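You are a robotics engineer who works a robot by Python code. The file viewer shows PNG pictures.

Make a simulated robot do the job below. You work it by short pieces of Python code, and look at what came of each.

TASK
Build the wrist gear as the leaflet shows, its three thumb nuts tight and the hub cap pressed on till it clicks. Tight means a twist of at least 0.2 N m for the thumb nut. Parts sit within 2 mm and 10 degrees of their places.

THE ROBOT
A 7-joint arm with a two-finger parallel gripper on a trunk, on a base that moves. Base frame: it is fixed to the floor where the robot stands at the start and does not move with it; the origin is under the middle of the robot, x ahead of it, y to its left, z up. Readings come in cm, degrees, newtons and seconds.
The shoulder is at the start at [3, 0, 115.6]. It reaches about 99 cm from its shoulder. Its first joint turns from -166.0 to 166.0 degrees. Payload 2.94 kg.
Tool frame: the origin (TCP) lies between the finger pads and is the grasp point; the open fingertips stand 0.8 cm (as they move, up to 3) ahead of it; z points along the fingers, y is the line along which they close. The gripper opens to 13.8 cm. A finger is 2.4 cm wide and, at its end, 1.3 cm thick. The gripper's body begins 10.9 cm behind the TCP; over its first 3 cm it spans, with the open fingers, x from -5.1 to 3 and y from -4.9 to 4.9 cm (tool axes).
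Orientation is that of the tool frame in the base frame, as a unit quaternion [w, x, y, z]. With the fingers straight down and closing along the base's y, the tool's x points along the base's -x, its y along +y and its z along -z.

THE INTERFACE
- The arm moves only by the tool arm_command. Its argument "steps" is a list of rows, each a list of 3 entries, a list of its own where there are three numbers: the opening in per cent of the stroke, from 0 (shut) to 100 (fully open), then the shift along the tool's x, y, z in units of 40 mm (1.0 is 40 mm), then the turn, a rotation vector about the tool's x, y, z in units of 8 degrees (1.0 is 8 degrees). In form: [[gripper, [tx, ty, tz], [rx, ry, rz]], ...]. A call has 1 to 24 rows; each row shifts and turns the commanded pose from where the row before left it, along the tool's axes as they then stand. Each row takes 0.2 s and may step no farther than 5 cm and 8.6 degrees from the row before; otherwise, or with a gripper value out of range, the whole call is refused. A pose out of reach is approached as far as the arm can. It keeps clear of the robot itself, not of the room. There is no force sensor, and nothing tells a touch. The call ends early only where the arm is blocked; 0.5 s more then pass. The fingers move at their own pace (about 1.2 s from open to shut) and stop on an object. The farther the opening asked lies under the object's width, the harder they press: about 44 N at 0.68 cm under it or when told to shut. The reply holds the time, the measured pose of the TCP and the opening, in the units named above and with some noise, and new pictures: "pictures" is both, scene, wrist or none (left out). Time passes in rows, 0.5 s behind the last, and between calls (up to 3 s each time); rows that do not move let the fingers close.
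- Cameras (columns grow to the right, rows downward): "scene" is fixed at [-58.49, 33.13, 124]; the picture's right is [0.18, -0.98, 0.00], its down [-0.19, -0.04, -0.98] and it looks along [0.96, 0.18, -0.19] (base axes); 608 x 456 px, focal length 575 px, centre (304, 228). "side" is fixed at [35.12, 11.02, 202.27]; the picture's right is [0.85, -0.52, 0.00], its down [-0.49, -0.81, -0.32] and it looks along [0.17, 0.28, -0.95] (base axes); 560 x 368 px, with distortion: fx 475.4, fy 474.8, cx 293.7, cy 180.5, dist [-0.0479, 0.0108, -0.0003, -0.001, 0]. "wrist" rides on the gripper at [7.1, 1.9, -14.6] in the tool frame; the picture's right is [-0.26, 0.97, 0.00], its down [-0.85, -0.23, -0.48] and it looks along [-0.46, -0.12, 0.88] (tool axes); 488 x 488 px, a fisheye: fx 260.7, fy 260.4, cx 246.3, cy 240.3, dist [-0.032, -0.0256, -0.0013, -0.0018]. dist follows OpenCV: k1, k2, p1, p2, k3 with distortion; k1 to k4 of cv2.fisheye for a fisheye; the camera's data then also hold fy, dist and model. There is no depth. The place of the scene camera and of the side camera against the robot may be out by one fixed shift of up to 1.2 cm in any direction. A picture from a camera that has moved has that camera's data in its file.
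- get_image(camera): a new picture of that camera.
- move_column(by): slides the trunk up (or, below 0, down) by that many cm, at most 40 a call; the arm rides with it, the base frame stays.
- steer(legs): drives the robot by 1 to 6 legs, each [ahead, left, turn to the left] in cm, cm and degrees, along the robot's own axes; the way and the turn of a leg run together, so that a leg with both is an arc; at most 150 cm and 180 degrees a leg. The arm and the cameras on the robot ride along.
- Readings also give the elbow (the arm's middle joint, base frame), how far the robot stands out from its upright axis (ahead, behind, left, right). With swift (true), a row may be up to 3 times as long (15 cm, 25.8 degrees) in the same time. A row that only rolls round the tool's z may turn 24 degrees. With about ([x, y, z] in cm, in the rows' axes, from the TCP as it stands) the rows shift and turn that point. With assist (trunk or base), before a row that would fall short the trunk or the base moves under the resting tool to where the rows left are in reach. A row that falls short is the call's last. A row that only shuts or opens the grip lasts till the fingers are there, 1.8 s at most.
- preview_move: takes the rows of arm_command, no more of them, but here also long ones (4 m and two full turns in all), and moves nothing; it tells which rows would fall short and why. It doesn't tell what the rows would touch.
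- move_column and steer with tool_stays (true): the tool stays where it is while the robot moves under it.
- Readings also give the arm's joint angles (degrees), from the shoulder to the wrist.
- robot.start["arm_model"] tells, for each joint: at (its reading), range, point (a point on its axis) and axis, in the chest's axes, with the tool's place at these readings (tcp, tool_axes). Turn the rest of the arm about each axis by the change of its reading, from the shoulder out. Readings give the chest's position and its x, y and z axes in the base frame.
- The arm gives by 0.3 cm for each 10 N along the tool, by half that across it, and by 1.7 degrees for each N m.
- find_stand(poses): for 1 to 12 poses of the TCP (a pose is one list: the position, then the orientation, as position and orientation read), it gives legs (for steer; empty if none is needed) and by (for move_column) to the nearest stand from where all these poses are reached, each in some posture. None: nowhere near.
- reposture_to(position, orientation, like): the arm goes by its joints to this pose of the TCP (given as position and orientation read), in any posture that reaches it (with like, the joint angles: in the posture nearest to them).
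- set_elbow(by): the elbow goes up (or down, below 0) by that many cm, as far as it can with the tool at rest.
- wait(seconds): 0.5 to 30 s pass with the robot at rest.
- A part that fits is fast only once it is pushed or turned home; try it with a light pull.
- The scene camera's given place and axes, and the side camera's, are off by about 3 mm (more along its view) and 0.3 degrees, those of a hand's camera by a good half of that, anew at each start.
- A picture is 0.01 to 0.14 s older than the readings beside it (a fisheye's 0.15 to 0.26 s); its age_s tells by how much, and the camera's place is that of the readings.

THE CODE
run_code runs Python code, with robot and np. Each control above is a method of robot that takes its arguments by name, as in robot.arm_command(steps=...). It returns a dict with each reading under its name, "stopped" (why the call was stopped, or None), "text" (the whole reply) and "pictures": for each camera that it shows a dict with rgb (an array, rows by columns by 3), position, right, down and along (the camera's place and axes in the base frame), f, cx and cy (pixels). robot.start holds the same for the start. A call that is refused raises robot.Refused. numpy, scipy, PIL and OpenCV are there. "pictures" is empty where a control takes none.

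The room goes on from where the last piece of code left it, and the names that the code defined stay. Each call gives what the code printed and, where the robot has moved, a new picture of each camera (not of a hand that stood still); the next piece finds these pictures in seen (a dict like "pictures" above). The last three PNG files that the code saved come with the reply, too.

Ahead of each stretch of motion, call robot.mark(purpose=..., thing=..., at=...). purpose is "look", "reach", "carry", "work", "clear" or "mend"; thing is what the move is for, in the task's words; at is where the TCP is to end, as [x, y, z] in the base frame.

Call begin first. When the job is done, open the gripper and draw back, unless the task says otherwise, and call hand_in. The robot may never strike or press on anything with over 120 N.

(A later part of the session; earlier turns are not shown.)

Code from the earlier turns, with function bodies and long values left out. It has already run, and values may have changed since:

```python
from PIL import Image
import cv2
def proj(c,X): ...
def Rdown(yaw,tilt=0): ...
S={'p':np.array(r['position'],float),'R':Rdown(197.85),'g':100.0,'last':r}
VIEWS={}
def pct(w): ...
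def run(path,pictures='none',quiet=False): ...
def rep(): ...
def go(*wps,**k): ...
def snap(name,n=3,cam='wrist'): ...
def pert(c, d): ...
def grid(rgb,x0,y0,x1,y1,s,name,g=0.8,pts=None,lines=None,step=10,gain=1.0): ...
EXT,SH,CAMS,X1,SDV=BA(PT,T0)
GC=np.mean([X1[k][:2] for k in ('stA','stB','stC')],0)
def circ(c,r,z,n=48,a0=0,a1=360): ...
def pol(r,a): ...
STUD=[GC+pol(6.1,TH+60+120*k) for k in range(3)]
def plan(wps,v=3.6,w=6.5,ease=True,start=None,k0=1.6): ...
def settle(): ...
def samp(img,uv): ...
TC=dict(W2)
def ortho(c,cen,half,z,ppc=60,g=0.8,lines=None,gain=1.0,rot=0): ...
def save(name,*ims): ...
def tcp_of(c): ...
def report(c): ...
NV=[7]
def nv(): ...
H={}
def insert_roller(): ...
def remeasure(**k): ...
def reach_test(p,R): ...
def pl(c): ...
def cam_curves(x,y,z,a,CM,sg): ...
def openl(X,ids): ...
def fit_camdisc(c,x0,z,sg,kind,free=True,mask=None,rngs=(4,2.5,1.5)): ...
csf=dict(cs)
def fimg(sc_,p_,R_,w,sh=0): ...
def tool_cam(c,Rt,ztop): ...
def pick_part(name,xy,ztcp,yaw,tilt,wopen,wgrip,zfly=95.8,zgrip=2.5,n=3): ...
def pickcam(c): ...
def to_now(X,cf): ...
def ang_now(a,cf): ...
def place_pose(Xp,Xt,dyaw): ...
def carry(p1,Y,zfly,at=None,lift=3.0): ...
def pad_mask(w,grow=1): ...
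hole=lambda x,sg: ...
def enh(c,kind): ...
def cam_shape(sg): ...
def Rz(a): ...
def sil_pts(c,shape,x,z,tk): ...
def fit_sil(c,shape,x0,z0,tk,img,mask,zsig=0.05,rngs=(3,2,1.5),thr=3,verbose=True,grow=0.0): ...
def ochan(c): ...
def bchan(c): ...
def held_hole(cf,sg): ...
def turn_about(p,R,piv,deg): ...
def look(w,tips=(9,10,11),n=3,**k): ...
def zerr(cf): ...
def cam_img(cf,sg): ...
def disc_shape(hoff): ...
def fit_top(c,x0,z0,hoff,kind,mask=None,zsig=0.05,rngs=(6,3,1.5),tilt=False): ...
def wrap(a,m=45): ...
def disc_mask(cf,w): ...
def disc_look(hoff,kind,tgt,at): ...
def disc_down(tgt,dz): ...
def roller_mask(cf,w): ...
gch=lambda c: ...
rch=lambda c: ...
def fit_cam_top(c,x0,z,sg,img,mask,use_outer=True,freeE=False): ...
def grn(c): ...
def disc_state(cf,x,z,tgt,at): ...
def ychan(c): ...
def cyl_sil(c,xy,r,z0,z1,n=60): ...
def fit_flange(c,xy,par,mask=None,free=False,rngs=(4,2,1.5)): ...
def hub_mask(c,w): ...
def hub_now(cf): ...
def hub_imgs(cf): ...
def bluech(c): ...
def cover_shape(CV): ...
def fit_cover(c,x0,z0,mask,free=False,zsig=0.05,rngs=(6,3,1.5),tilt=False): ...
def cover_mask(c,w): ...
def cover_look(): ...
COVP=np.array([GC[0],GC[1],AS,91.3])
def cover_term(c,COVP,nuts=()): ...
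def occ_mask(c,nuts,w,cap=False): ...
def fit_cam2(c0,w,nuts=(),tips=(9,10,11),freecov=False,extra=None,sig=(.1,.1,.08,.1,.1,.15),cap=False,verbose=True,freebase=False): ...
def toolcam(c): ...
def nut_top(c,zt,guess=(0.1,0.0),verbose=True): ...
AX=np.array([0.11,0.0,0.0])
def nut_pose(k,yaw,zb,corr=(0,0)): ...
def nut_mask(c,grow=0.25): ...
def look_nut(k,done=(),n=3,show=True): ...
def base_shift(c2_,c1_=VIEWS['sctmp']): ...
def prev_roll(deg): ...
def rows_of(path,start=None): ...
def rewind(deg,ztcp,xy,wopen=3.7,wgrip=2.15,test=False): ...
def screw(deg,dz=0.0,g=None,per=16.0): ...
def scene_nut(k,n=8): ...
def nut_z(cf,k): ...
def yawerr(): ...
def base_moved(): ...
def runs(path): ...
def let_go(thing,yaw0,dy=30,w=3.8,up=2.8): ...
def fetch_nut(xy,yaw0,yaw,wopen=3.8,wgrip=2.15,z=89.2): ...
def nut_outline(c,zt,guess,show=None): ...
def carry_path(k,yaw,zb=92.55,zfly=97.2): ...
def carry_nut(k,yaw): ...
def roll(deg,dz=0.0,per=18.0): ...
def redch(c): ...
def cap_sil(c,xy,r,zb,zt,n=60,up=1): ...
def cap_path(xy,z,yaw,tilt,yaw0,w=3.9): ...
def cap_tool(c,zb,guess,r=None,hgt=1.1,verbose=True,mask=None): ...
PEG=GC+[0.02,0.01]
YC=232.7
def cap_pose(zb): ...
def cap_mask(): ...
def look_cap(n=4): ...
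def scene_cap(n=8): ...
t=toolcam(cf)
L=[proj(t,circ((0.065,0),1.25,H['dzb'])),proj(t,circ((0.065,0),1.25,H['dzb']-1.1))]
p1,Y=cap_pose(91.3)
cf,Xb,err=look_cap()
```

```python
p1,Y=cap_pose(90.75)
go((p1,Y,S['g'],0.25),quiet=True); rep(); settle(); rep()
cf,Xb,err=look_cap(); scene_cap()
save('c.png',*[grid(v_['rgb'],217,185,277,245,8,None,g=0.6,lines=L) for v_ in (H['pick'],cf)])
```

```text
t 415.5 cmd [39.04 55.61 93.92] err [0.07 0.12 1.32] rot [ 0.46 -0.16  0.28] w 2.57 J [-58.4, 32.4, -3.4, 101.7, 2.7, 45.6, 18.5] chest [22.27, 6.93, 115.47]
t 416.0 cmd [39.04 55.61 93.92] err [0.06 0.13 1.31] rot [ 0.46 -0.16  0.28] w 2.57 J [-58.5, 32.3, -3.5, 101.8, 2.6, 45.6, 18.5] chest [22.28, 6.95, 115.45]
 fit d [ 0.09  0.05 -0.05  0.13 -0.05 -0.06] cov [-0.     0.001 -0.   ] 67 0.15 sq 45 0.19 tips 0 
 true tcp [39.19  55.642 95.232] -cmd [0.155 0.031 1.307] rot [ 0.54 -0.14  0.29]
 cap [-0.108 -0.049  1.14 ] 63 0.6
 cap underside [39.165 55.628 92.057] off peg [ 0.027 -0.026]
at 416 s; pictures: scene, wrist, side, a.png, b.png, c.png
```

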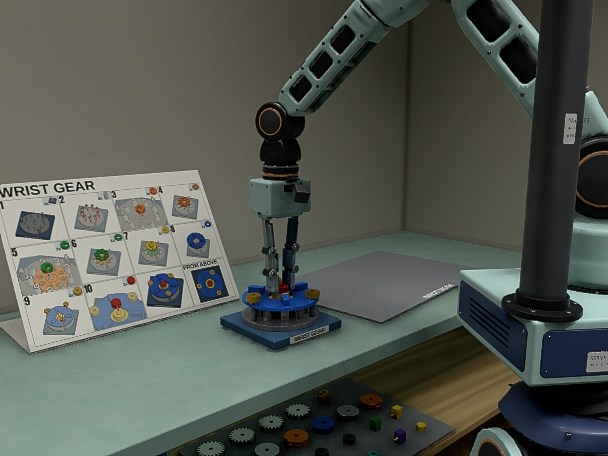

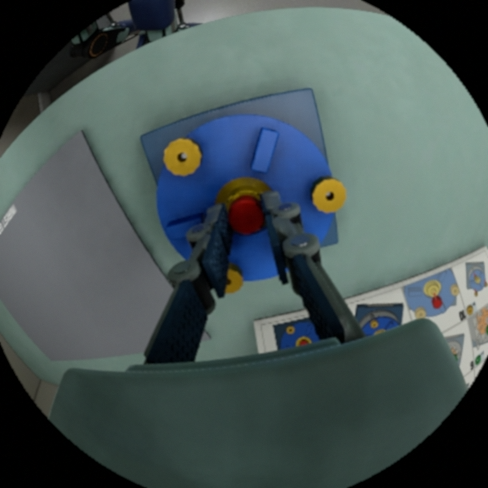

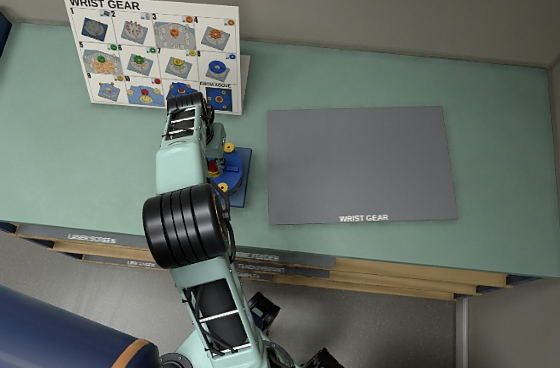

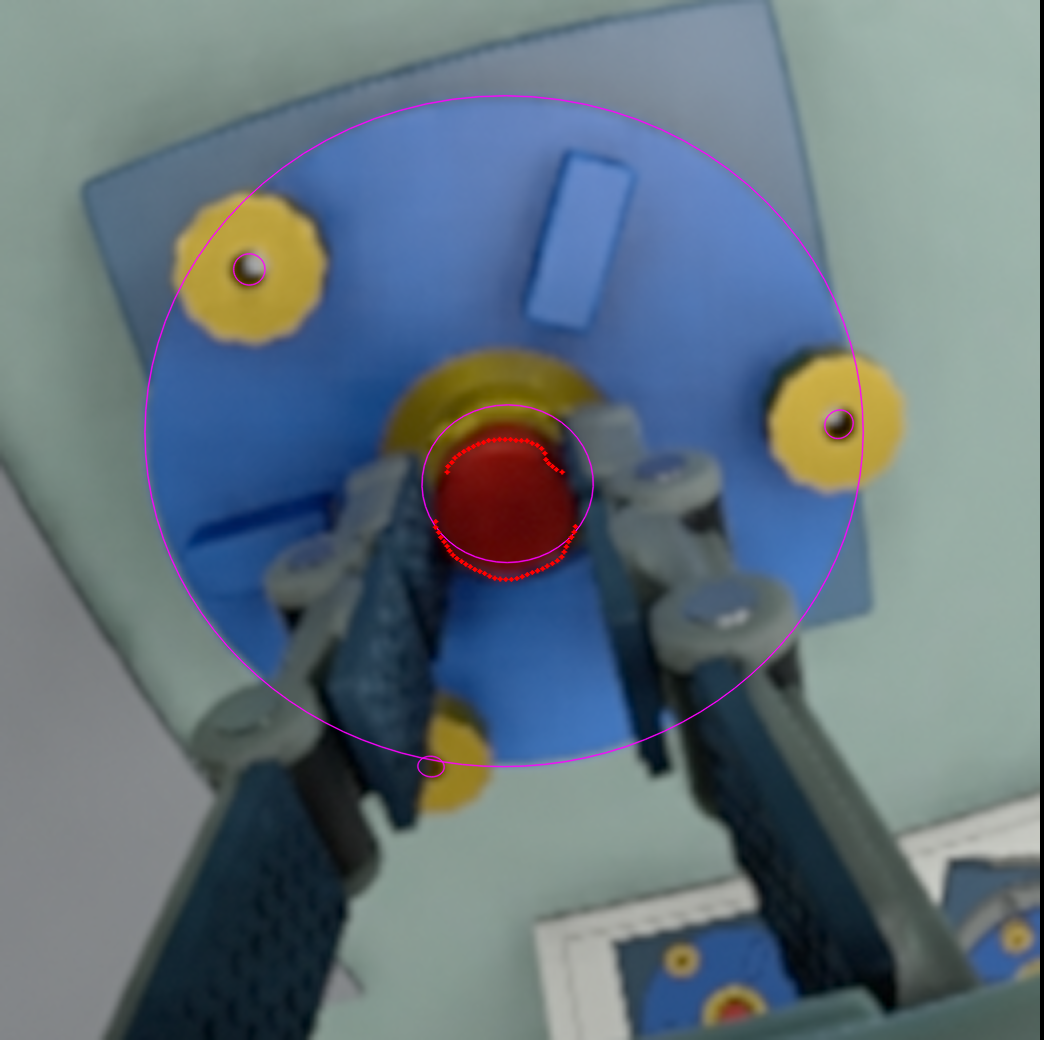

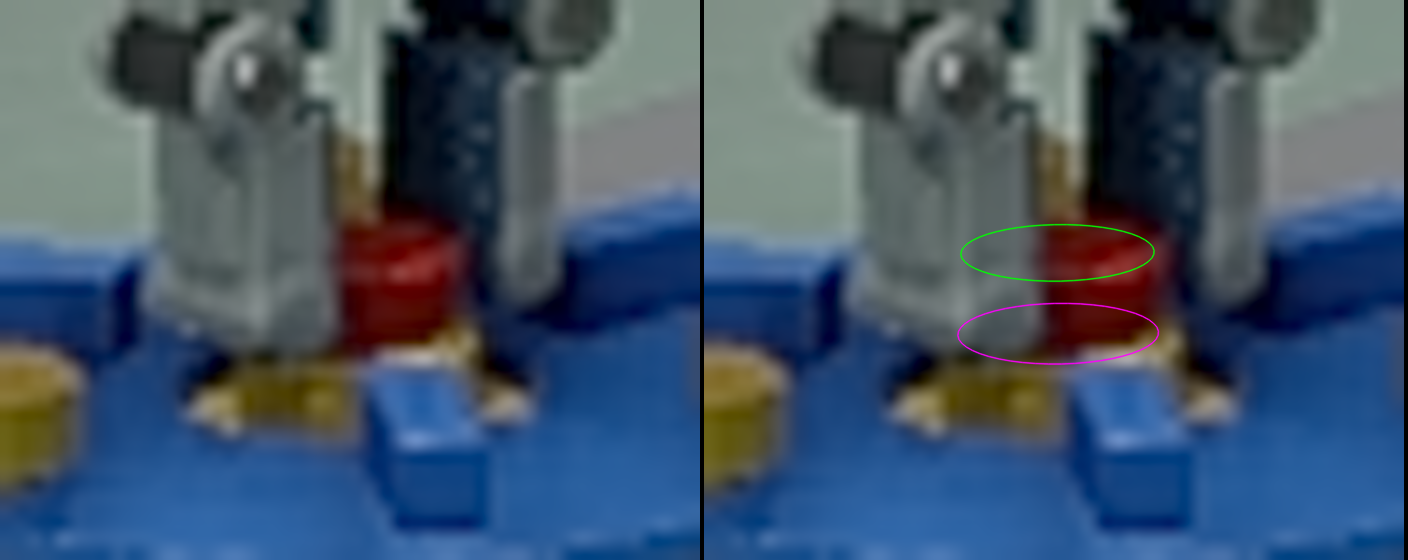

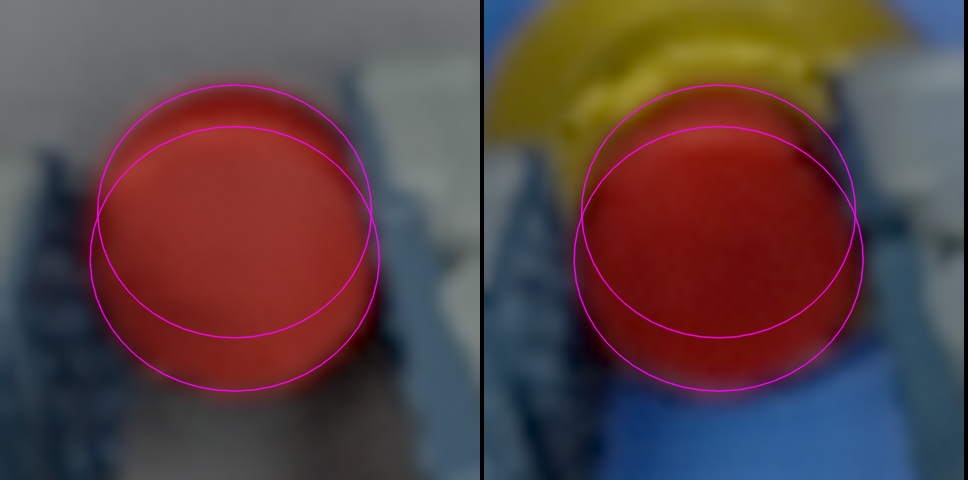

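```python
p1=np.r_[S['p'][:2],95.35]
go((p1,Y,S['g'],0.4),quiet=True); rep(); settle(); rep()
cf,Xb,err=look_cap(); scene_cap()
save('c.png',*[grid(v_['rgb'],217,185,277,245,8,None,g=0.6,lines=L) for v_ in (H['pick'],cf)])
```

```text
t 417.4 cmd [39.04 55.61 95.35] err [ 0.26  0.02 -0.12] rot [0.36 0.05 0.28] w 2.57 J [-58.2, 31.8, -3.3, 102.1, 2.7, 45.8, 18.3] chest [22.29, 7.22, 115.58]
t 417.9 cmd [39.04 55.61 95.35] err [ 0.26  0.02 -0.12] rot [0.36 0.05 0.28] w 2.57 J [-58.2, 31.8, -3.3, 102.1, 2.7, 45.8, 18.3] chest [22.29, 7.22, 115.6]
 fit d [ 0.09 -0.01 -0.04  0.05 -0.05 -0.09] cov [-0.     0.001 -0.   ] 69 0.15 sq 45 0.18 tips 0 
 true tcp [39.199 55.628 95.339] -cmd [ 0.163  0.017 -0.011] rot [0.48 0.09 0.3 ]
 cap [-0.104 -0.051  1.138] 63 0.52
 cap underside [39.161 55.611 92.164] off peg [ 0.023 -0.043]
at 418 s; pictures: scene, wrist, side, a.png, b.png, c.png
```

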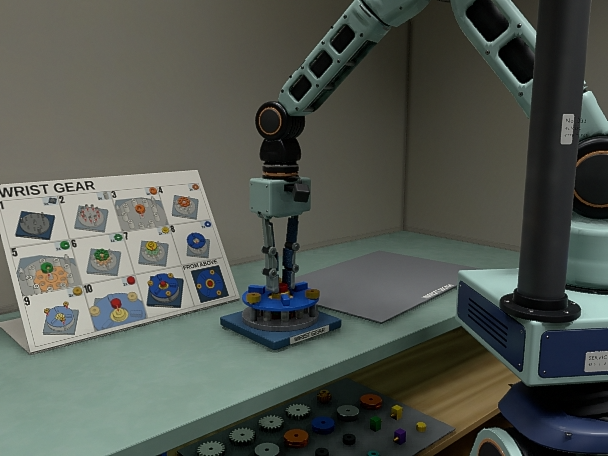

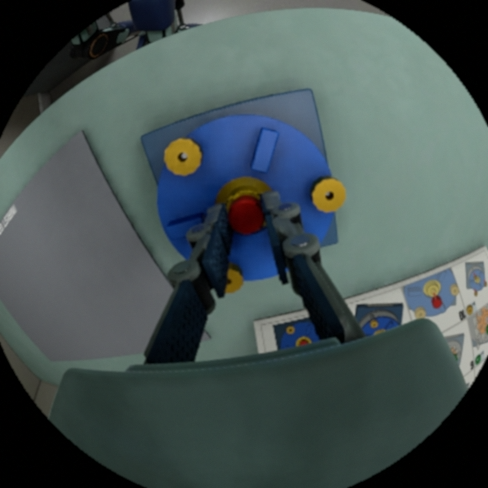

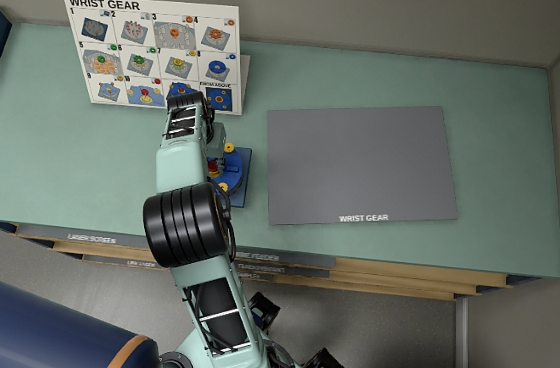

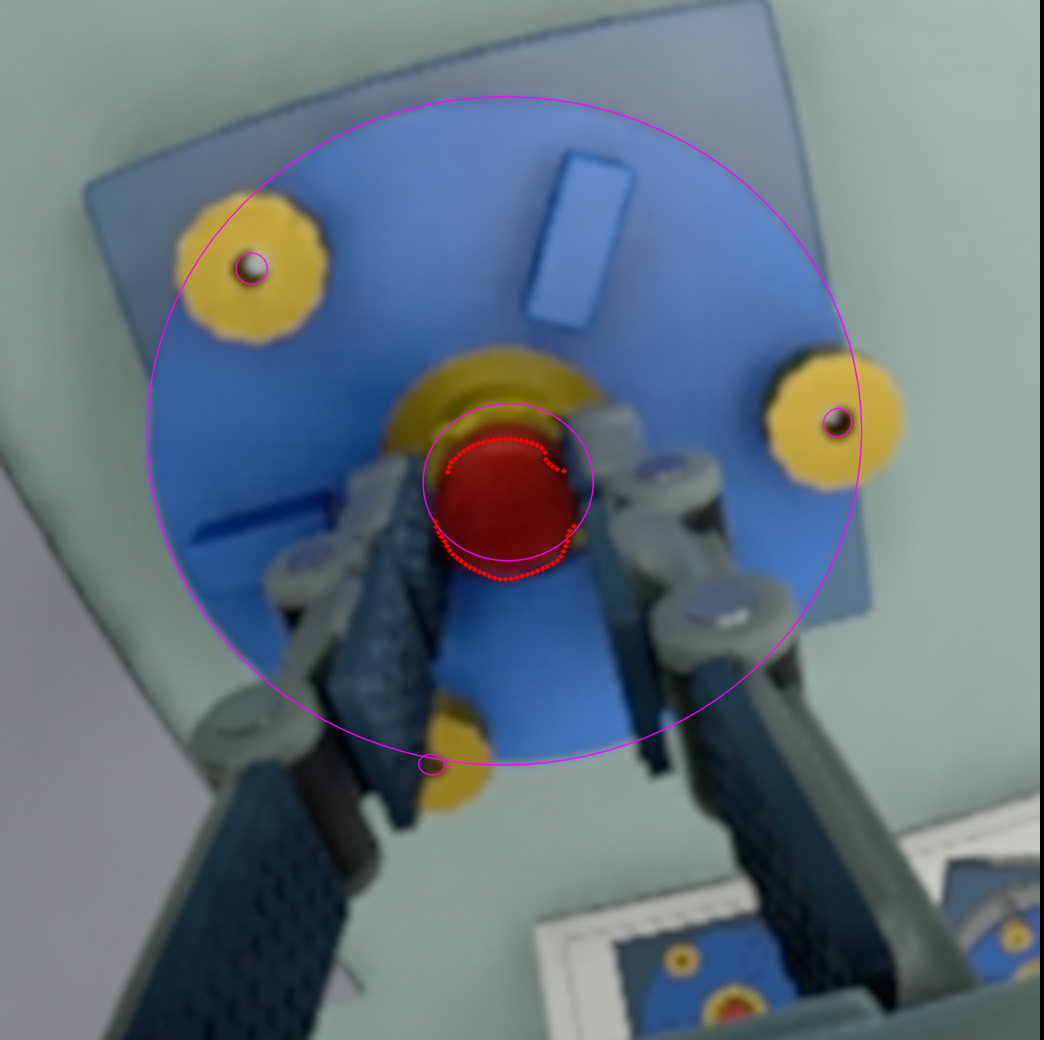

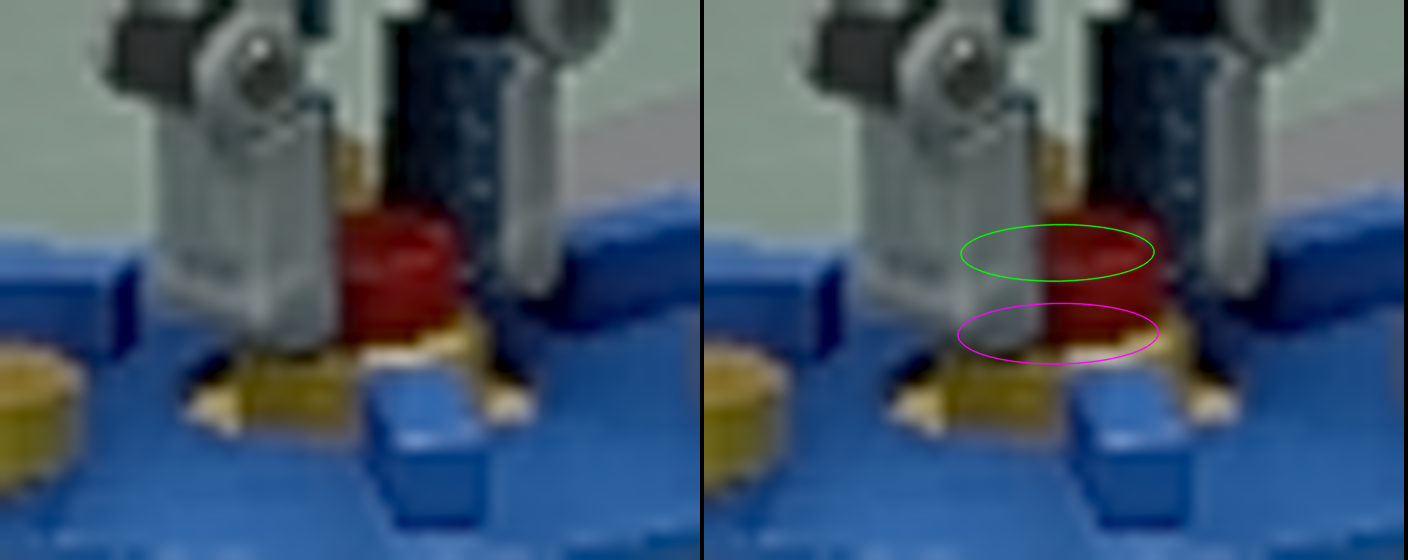

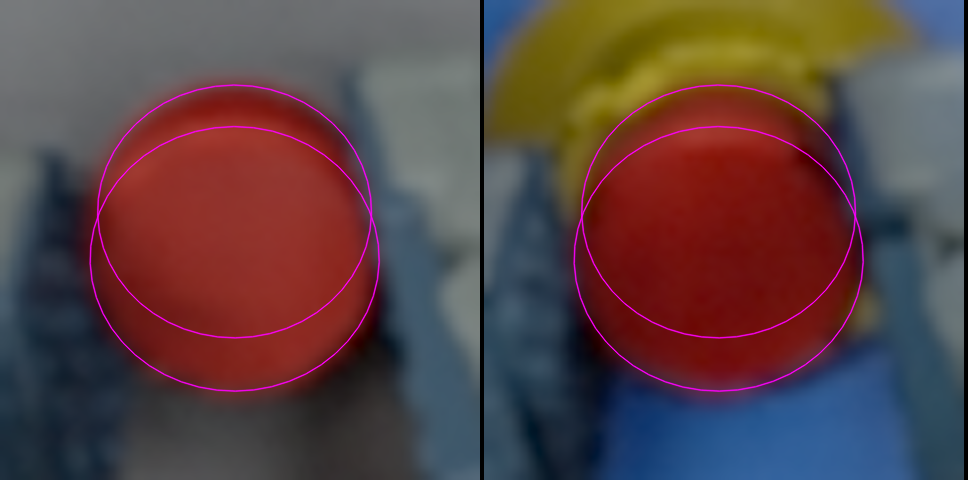

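```python
p1=np.r_[S['p'][:2],95.56]
go((p1,Y,S['g'],0.3),quiet=True); settle(); rep()
cf,Xb,err=look_cap(); scene_cap()
ks=[k for k in VIEWS if k[0]=='w' and k[1:].isdigit() and int(k[1:])>NV[0]-10 and VIEWS[k].get('model')!='fisheye']; print(ks)
uv=proj(csf,np.r_[PEG,92.6])[0]
save('c.png',*[grid(VIEWS[k]['rgb'],uv[0]-15,uv[1]-14,uv[0]+15,uv[1]+18,10,None,g=0.7) for k in ks])
```

```text
t 419.2 cmd [39.04 55.61 95.56] err [0.23 0.05 0.15] rot [0.21 0.1  0.28] w 2.57 J [-58.3, 31.6, -3.3, 101.7, 2.6, 46.6, 18.5] chest [22.28, 7.19, 115.6]
 fit d [ 0.05  0.03 -0.14  0.06 -0.03 -0.04] cov [-0.  0.  0.] 67 0.14 sq 45 0.16 tips 0 
 true tcp [39.201 55.649 95.765] -cmd [0.166 0.038 0.205] rot [0.29 0.1  0.31]
 cap [-0.093 -0.022  1.131] 62 0.66
 cap underside [39.163 55.621 92.59 ] off peg [ 0.025 -0.033]
['w106', 'w108', 'w110', 'w112', 'w114']
at 419 s; pictures: scene, wrist, side, a.png, b.png, c.png
```

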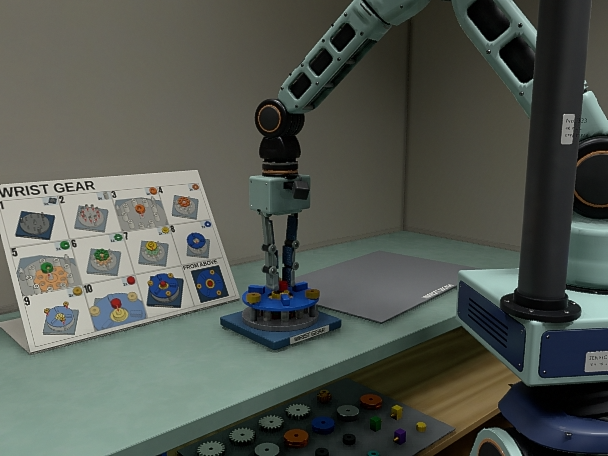

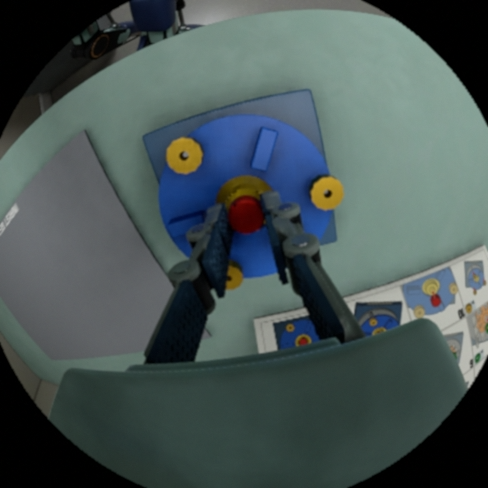

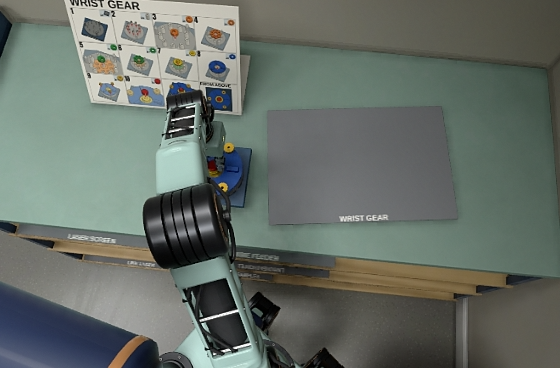

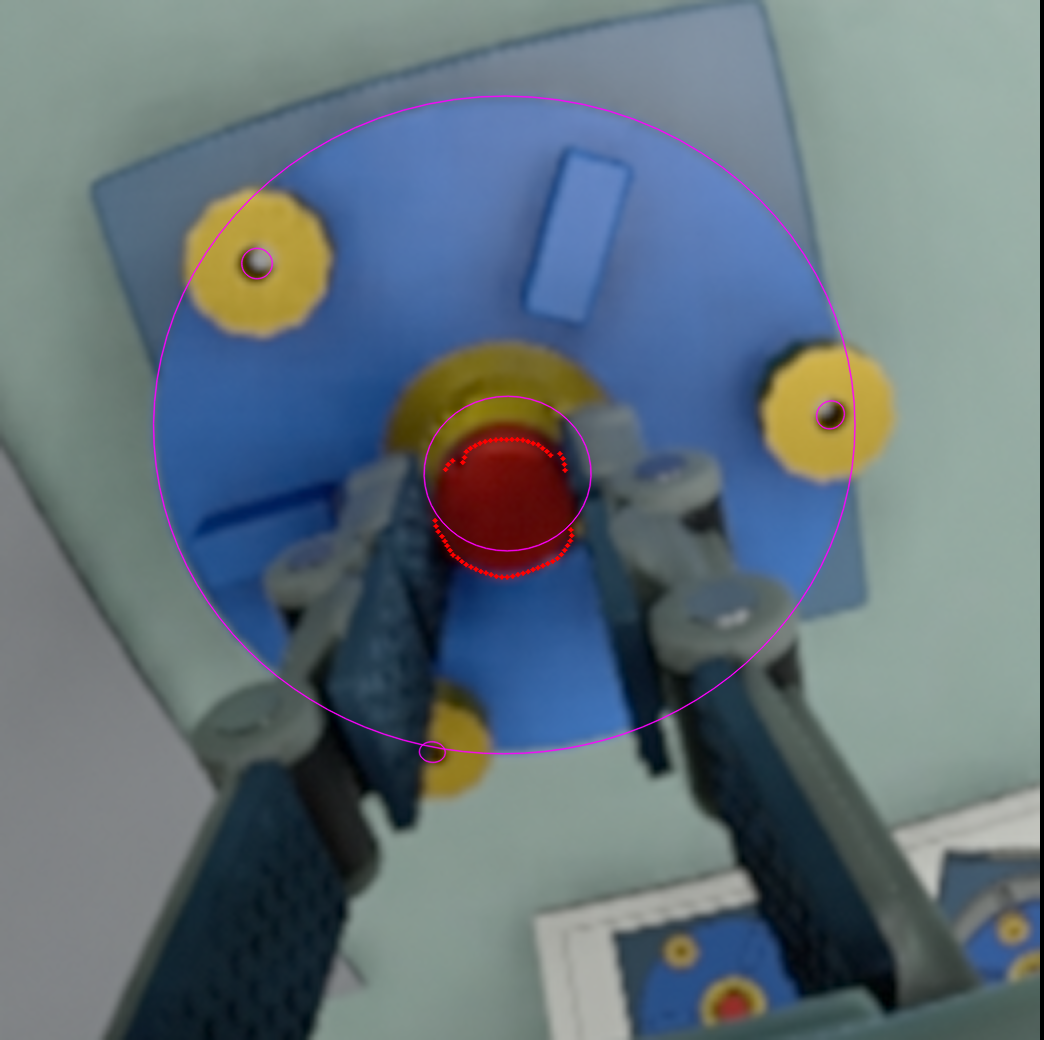

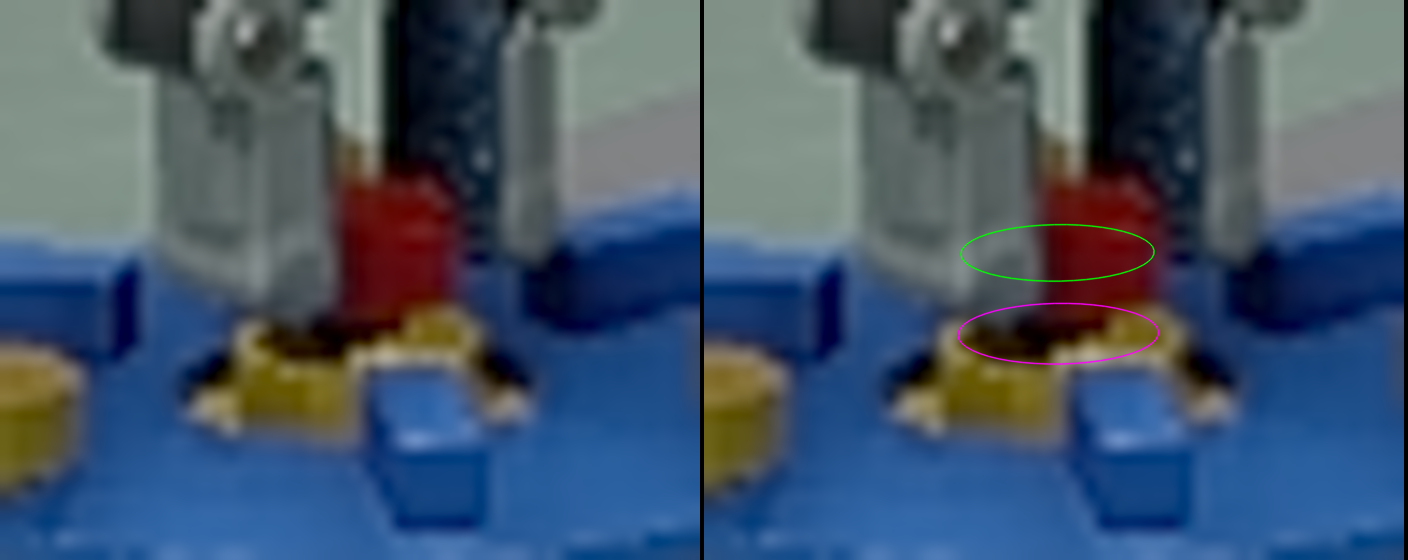

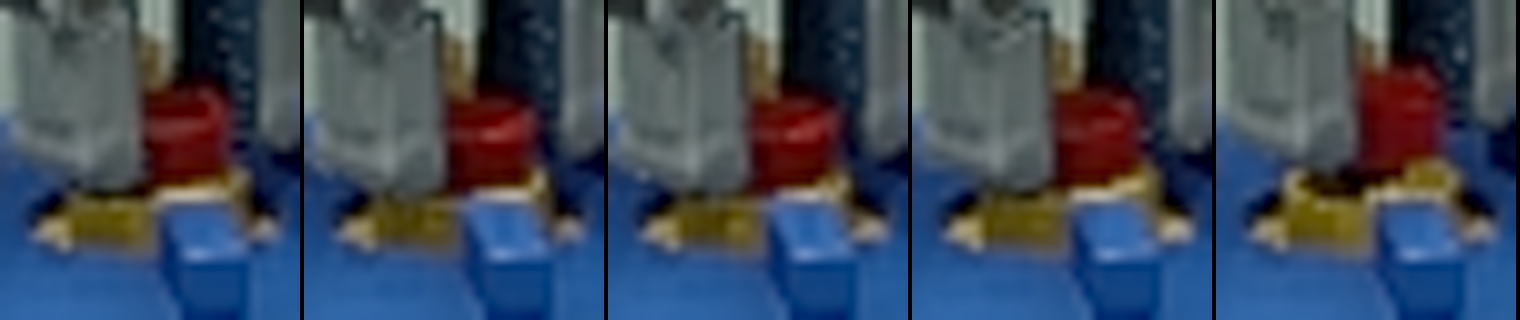

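```python
ph,Y=cap_pose(92.8)
robot.mark(purpose='mend',thing='hub cap',at=[float(v) for v in ph])
up=np.r_[S['p'][:2],97.5]
path=plan([(up,Y,S['g'],0.9)]); path+=plan([(ph,Y,S['g'],0.7)],start={'p':up,'R':Y,'g':S['g']})
run(path,quiet=True); settle(); rep()
cf,Xb,err=look_cap(); scene_cap()
save('c.png',*[grid(v_['rgb'],217,185,277,245,8,None,g=0.6,lines=L) for v_ in (H['pick'],cf)])
```

```text
t 421.6 cmd [39.04 55.61 95.97] err [0.21 0.11 0.02] rot [0.21 0.1  0.28] w 2.57 J [-58.1, 31.3, -3.2, 101.6, 2.5, 47.0, 18.5] chest [22.28, 7.19, 115.6]
 fit d [ 0.03 -0.01 -0.03  0.13 -0.04 -0.09] cov [-0.     0.001 -0.   ] 70 0.14 sq 45 0.18 tips 0 
 true tcp [39.206 55.634 96.068] -cmd [0.171 0.024 0.093] rot [0.24 0.08 0.29]
 cap [-0.091 -0.024  1.13 ] 63 0.62
 cap underside [39.169 55.604 92.893] off peg [ 0.031 -0.05 ]
at 422 s; pictures: scene, wrist, side, a.png, b.png, c.png
```

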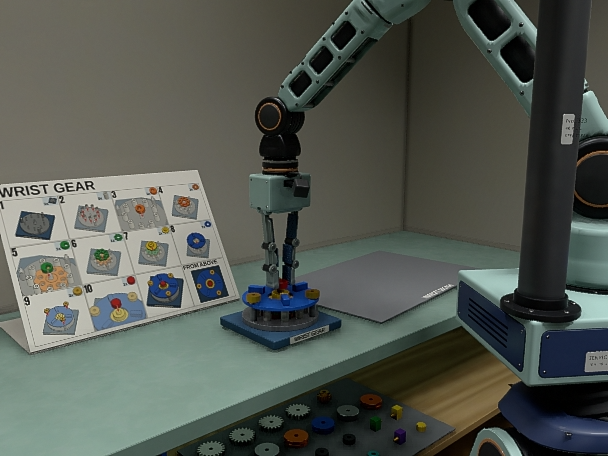

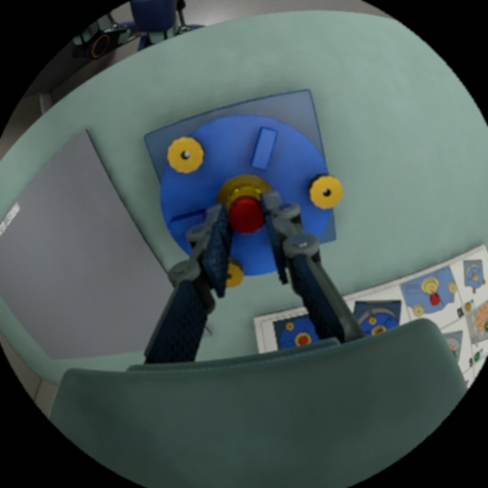

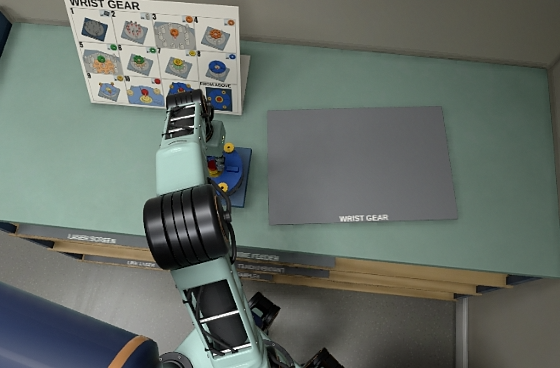

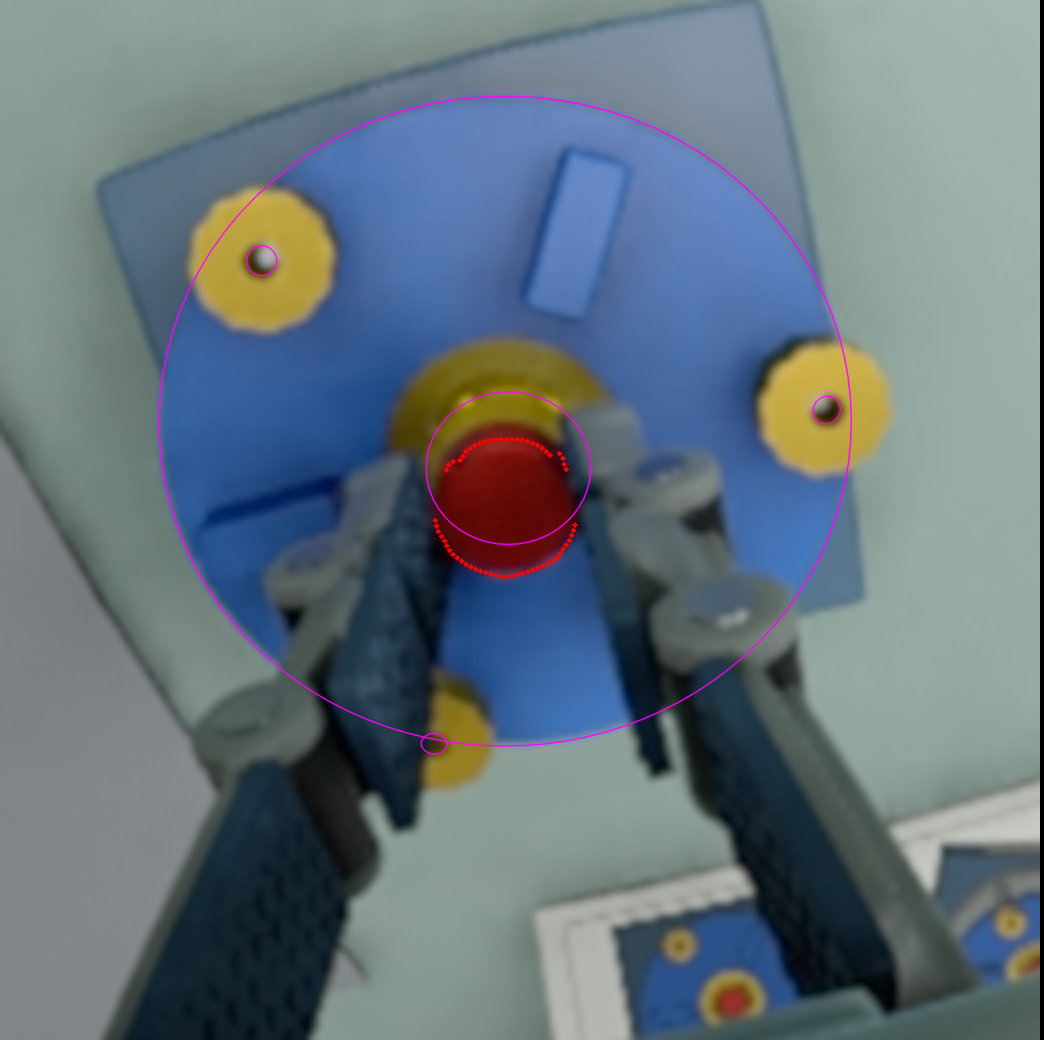

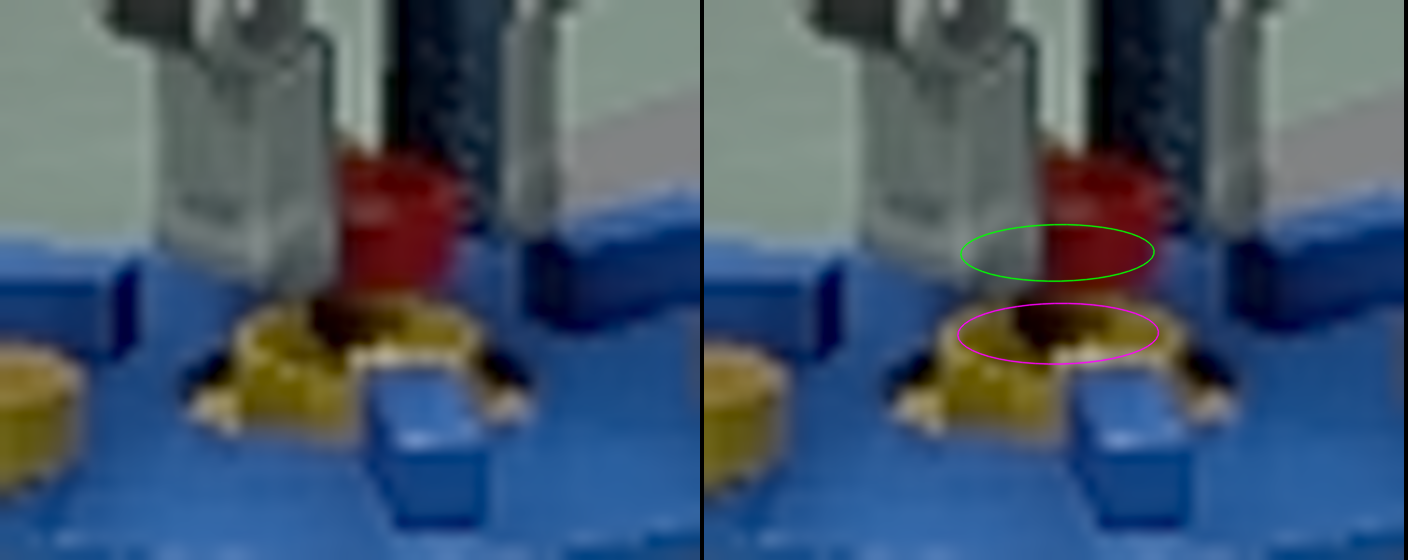

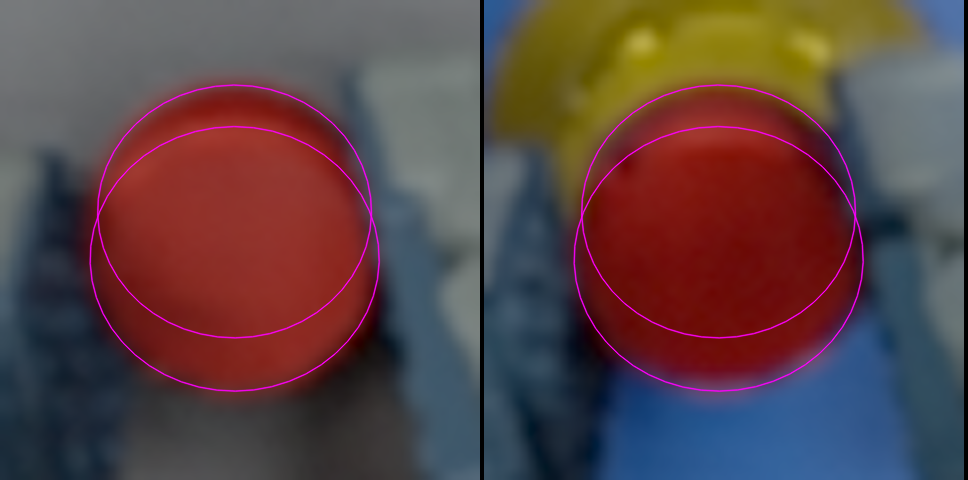

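```python
H['corr']=H['corr']-0.5*err
robot.mark(purpose='work',thing='hub cap',at=[float(v) for v in cap_pose(91.98)[0]])
def cap_z(n=4):
    c=snap(nv(),n); cf=fit_cam2(pert(c,EXT),2.57,nuts=(0,1,2),extra=cap_mask(),cap=True,verbose=False); p_,R_=tcp_of(cf)
    Xb=p_+R_@np.r_[H['h'][:2],H['dzb']]; e=p_[2]-S['p'][2]
    print(' aim',round(S['p'][2]-H['dzb'],2),'cap',Xb[2].round(3),'give',e.round(3),'read',round(S['last']['position'][2]-S['p'][2],2),'xy',(Xb[:2]-PEG).round(3),'J',S['last']['joint angles']); return Xb[2],e
CUR=[]
for zb in (92.1,91.9,91.7,91.5,91.3):
    p1,Y=cap_pose(zb); P=plan([(p1,Y,S['g'],0.3)]); run(P+P[-1:],quiet=True); CUR.append(cap_z())
    if CUR[-1][0]<92.1: break
scene_cap()
```

```text
aim 92.1 cap 92.25 give 0.15 read 0.09 xy [-0.063 -0.043] J [-58.3, 31.9, -3.2, 101.9, 2.4, 46.0, 18.8]
 aim 91.9 cap 92.19 give 0.291 read 0.28 xy [-0.062 -0.048] J [-58.3, 32.0, -3.2, 102.0, 2.4, 45.9, 18.8]
 aim 91.7 cap 92.163 give 0.463 read 0.47 xy [-0.064 -0.034] J [-58.3, 32.0, -3.1, 101.9, 2.4, 45.9, 18.8]
 aim 91.5 cap 92.144 give 0.644 read 0.52 xy [-0.07  -0.017] J [-58.3, 32.3, -3.2, 101.6, 2.3, 46.0, 18.9]
 aim 91.3 cap 92.062 give 0.762 read 0.72 xy [-0.025 -0.004] J [-58.4, 32.4, -3.2, 101.6, 2.2, 46.0, 19.0]
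at 425 s; pictures: scene, wrist, side, b.png
```

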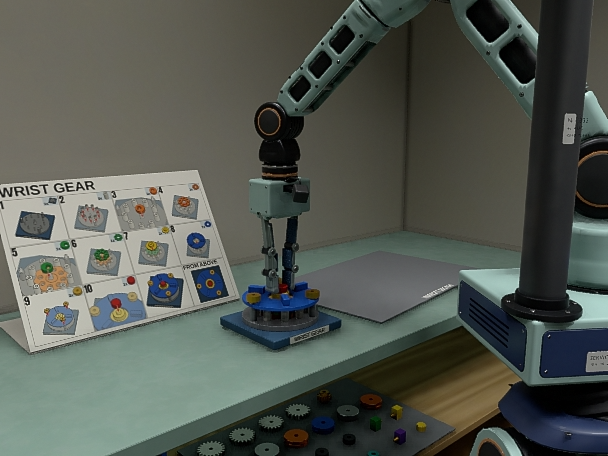

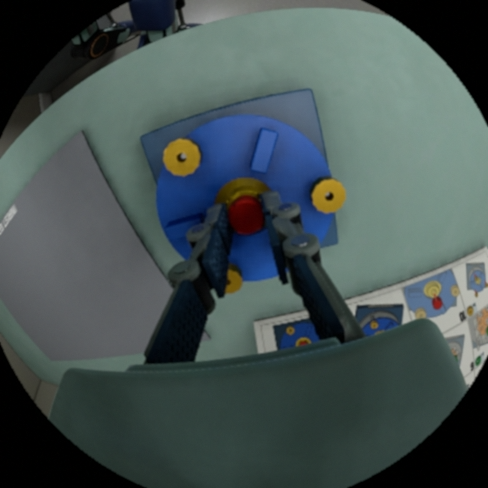

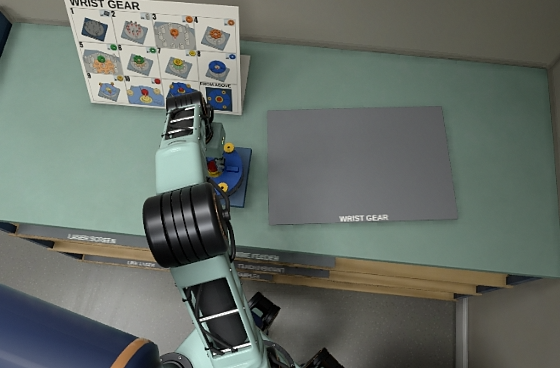

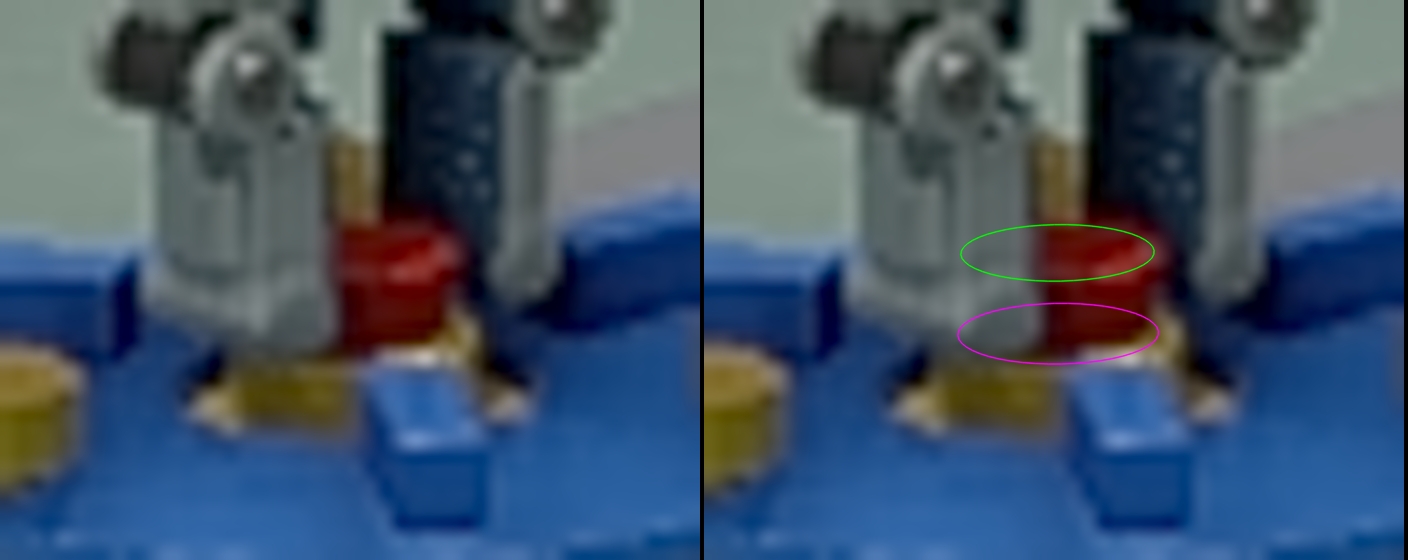

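```python
names=[k for k in VIEWS if k[0]=='w' and k[1:].isdigit() and int(k[1:])>=103 and VIEWS[k].get('model')=='fisheye']
ims=[]; prof={}
for k in names:
    v_=VIEWS[k]; f_=fit_cam2(pert(v_,EXT),2.57,nuts=(0,1,2),extra=cap_mask(),cap=True,verbose=False); p_,R_=tcp_of(f_)
    a=np.radians(np.linspace(YC+5,YC+35,16)); rr=np.arange(1.0,2.7,0.01)
    P=np.stack([PEG[0]+rr[None]*np.cos(a)[:,None],PEG[1]+rr[None]*np.sin(a)[:,None],np.full((16,len(rr)),91.98)],-1)
    prof[k]=samp(v_['rgb'][...,1].astype(np.float32),proj(f_,P.reshape(-1,3)).reshape(16,-1,2)).mean(0)
    print(k,'aim',round(v_['cmd'][0][2]-H['dzb'],2),'cap',round(p_[2]-H['dzb'],3))
    im=ortho(f_,PEG+pol(1.3,YC+15),1.5,91.98,ppc=80,rot=YC+15-90,gain=1.5); cv2.putText(im,k,(4,230),0,0.6,(255,255,255),1); ims.append(im)
while len(ims)%6: ims.append(ims[0]*0)
Image.fromarray(np.concatenate([np.concatenate(ims[i:i+6],1) for i in range(0,len(ims),6)],0)).save('a.png')
W=np.full((700,1400,3),255,np.uint8)
for i,k in enumerate(names):
    col=[int(x) for x in cv2.applyColorMap(np.uint8([[i*255//len(names)]]),cv2.COLORMAP_JET)[0,0]]
    cv2.polylines(W,[np.c_[(rr-1)*800,700-(prof[k]-20)*5].astype(np.int32)],False,col,1,cv2.LINE_AA); cv2.putText(W,k,(10+70*i,20),0,0.6,col,2)
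Image.fromarray(W).save('b.png')
```

```text
w103 aim 92.95 cap 93.058
w105 aim 92.0 cap 92.195
w107 aim 91.3 cap 92.08
w109 aim 90.75 cap 92.057
w111 aim 92.18 cap 92.164
w113 aim 92.39 cap 92.59
w115 aim 92.8 cap 92.893
w117 aim 92.1 cap 92.25
w118 aim 91.9 cap 92.191
w119 aim 91.7 cap 92.163
w120 aim 91.5 cap 92.144
w121 aim 91.3 cap 92.062
at 425 s; pictures: a.png, b.png
```

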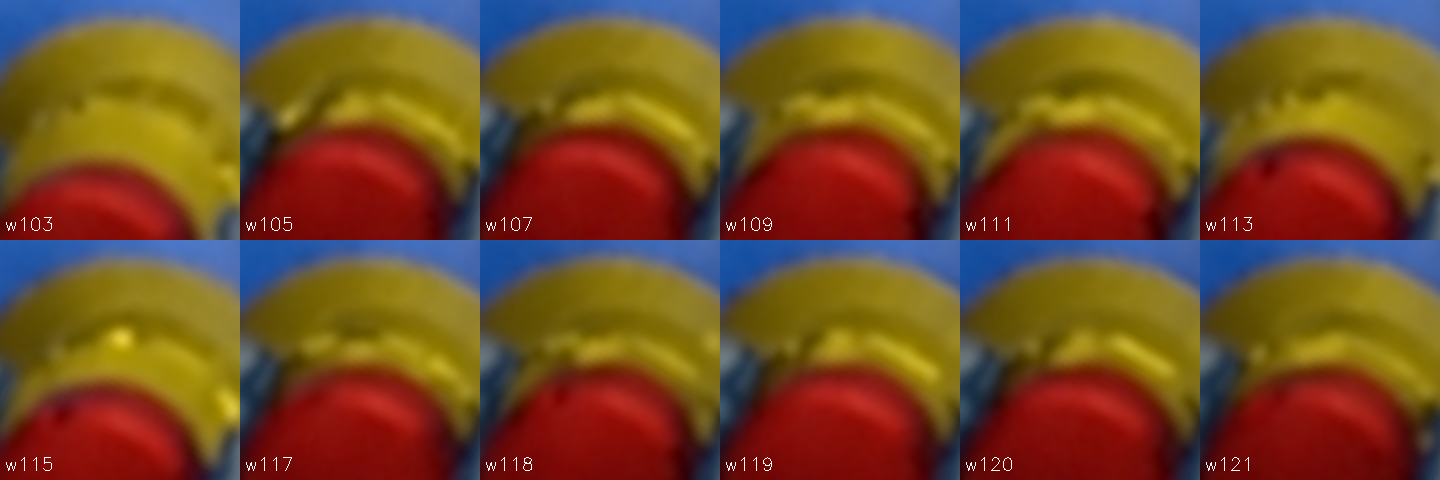

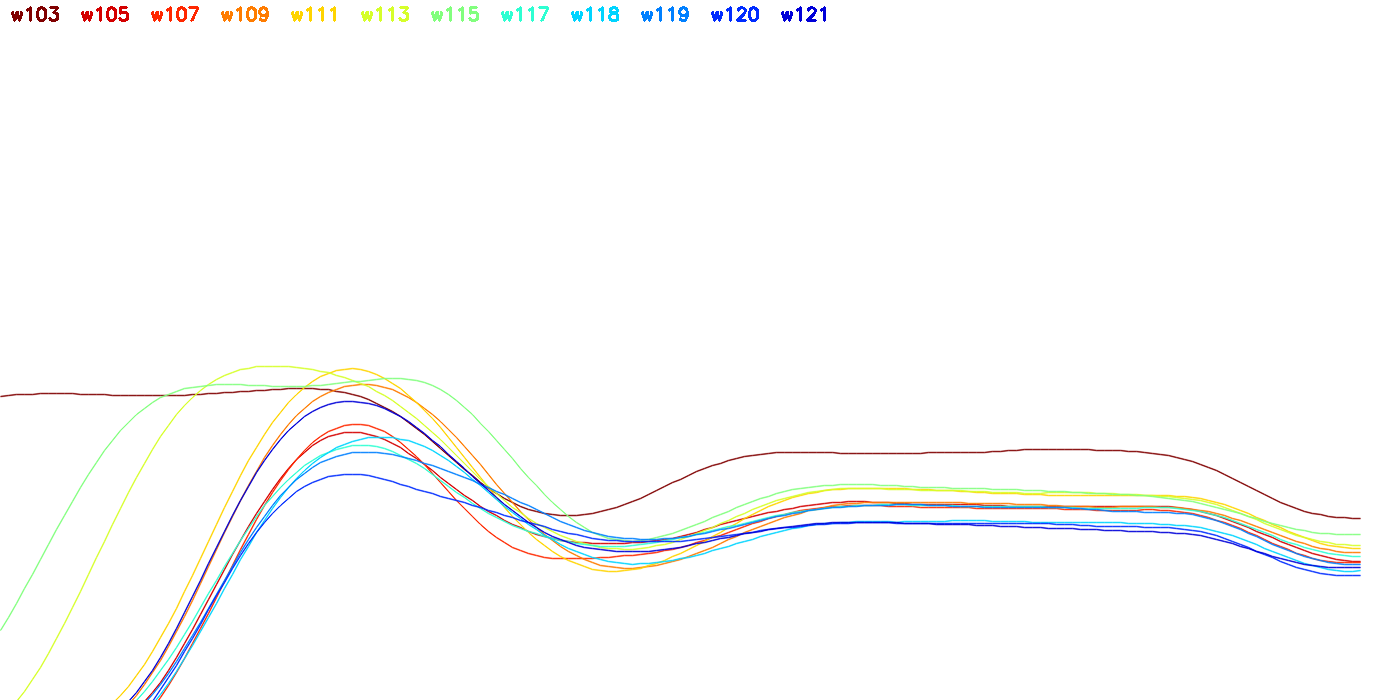

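```python
p1,Y=cap_pose(92.14); P=plan([(p1,Y,S['g'],0.3)]); run(P+P[-1:],quiet=True); settle(); cap_z(6); scene_cap()
k='w%d'%(NV[0]-1); v_=VIEWS[k]; f_=fit_cam2(pert(v_,EXT),2.57,nuts=(0,1,2),extra=cap_mask(),cap=True,verbose=False)
P_=np.stack([PEG[0]+rr[None]*np.cos(a)[:,None],PEG[1]+rr[None]*np.sin(a)[:,None],np.full((16,len(rr)),91.98)],-1)
prof[k]=samp(v_['rgb'][...,1].astype(np.float32),proj(f_,P_.reshape(-1,3)).reshape(16,-1,2)).mean(0)
W=np.full((500,1400,3),255,np.uint8)
for kk,col in (('w121',(0,0,255)),(k,(255,0,0)),('w109',(0,180,255)),('w111',(255,160,0))):
    cv2.polylines(W,[np.c_[(rr-1)*800,700-(prof[kk]/prof[kk][110:140].mean()*60-20)*10+150].astype(np.int32)],False,col,1,cv2.LINE_AA)
Image.fromarray(W).save('c.png')
```

```text
aim 92.14 cap 92.183 give 0.043 read -0.0 xy [-0.021 -0.013] J [-58.3, 31.9, -3.2, 101.9, 2.2, 46.0, 18.9]
at 427 s; pictures: scene, wrist, side, b.png, c.png
```

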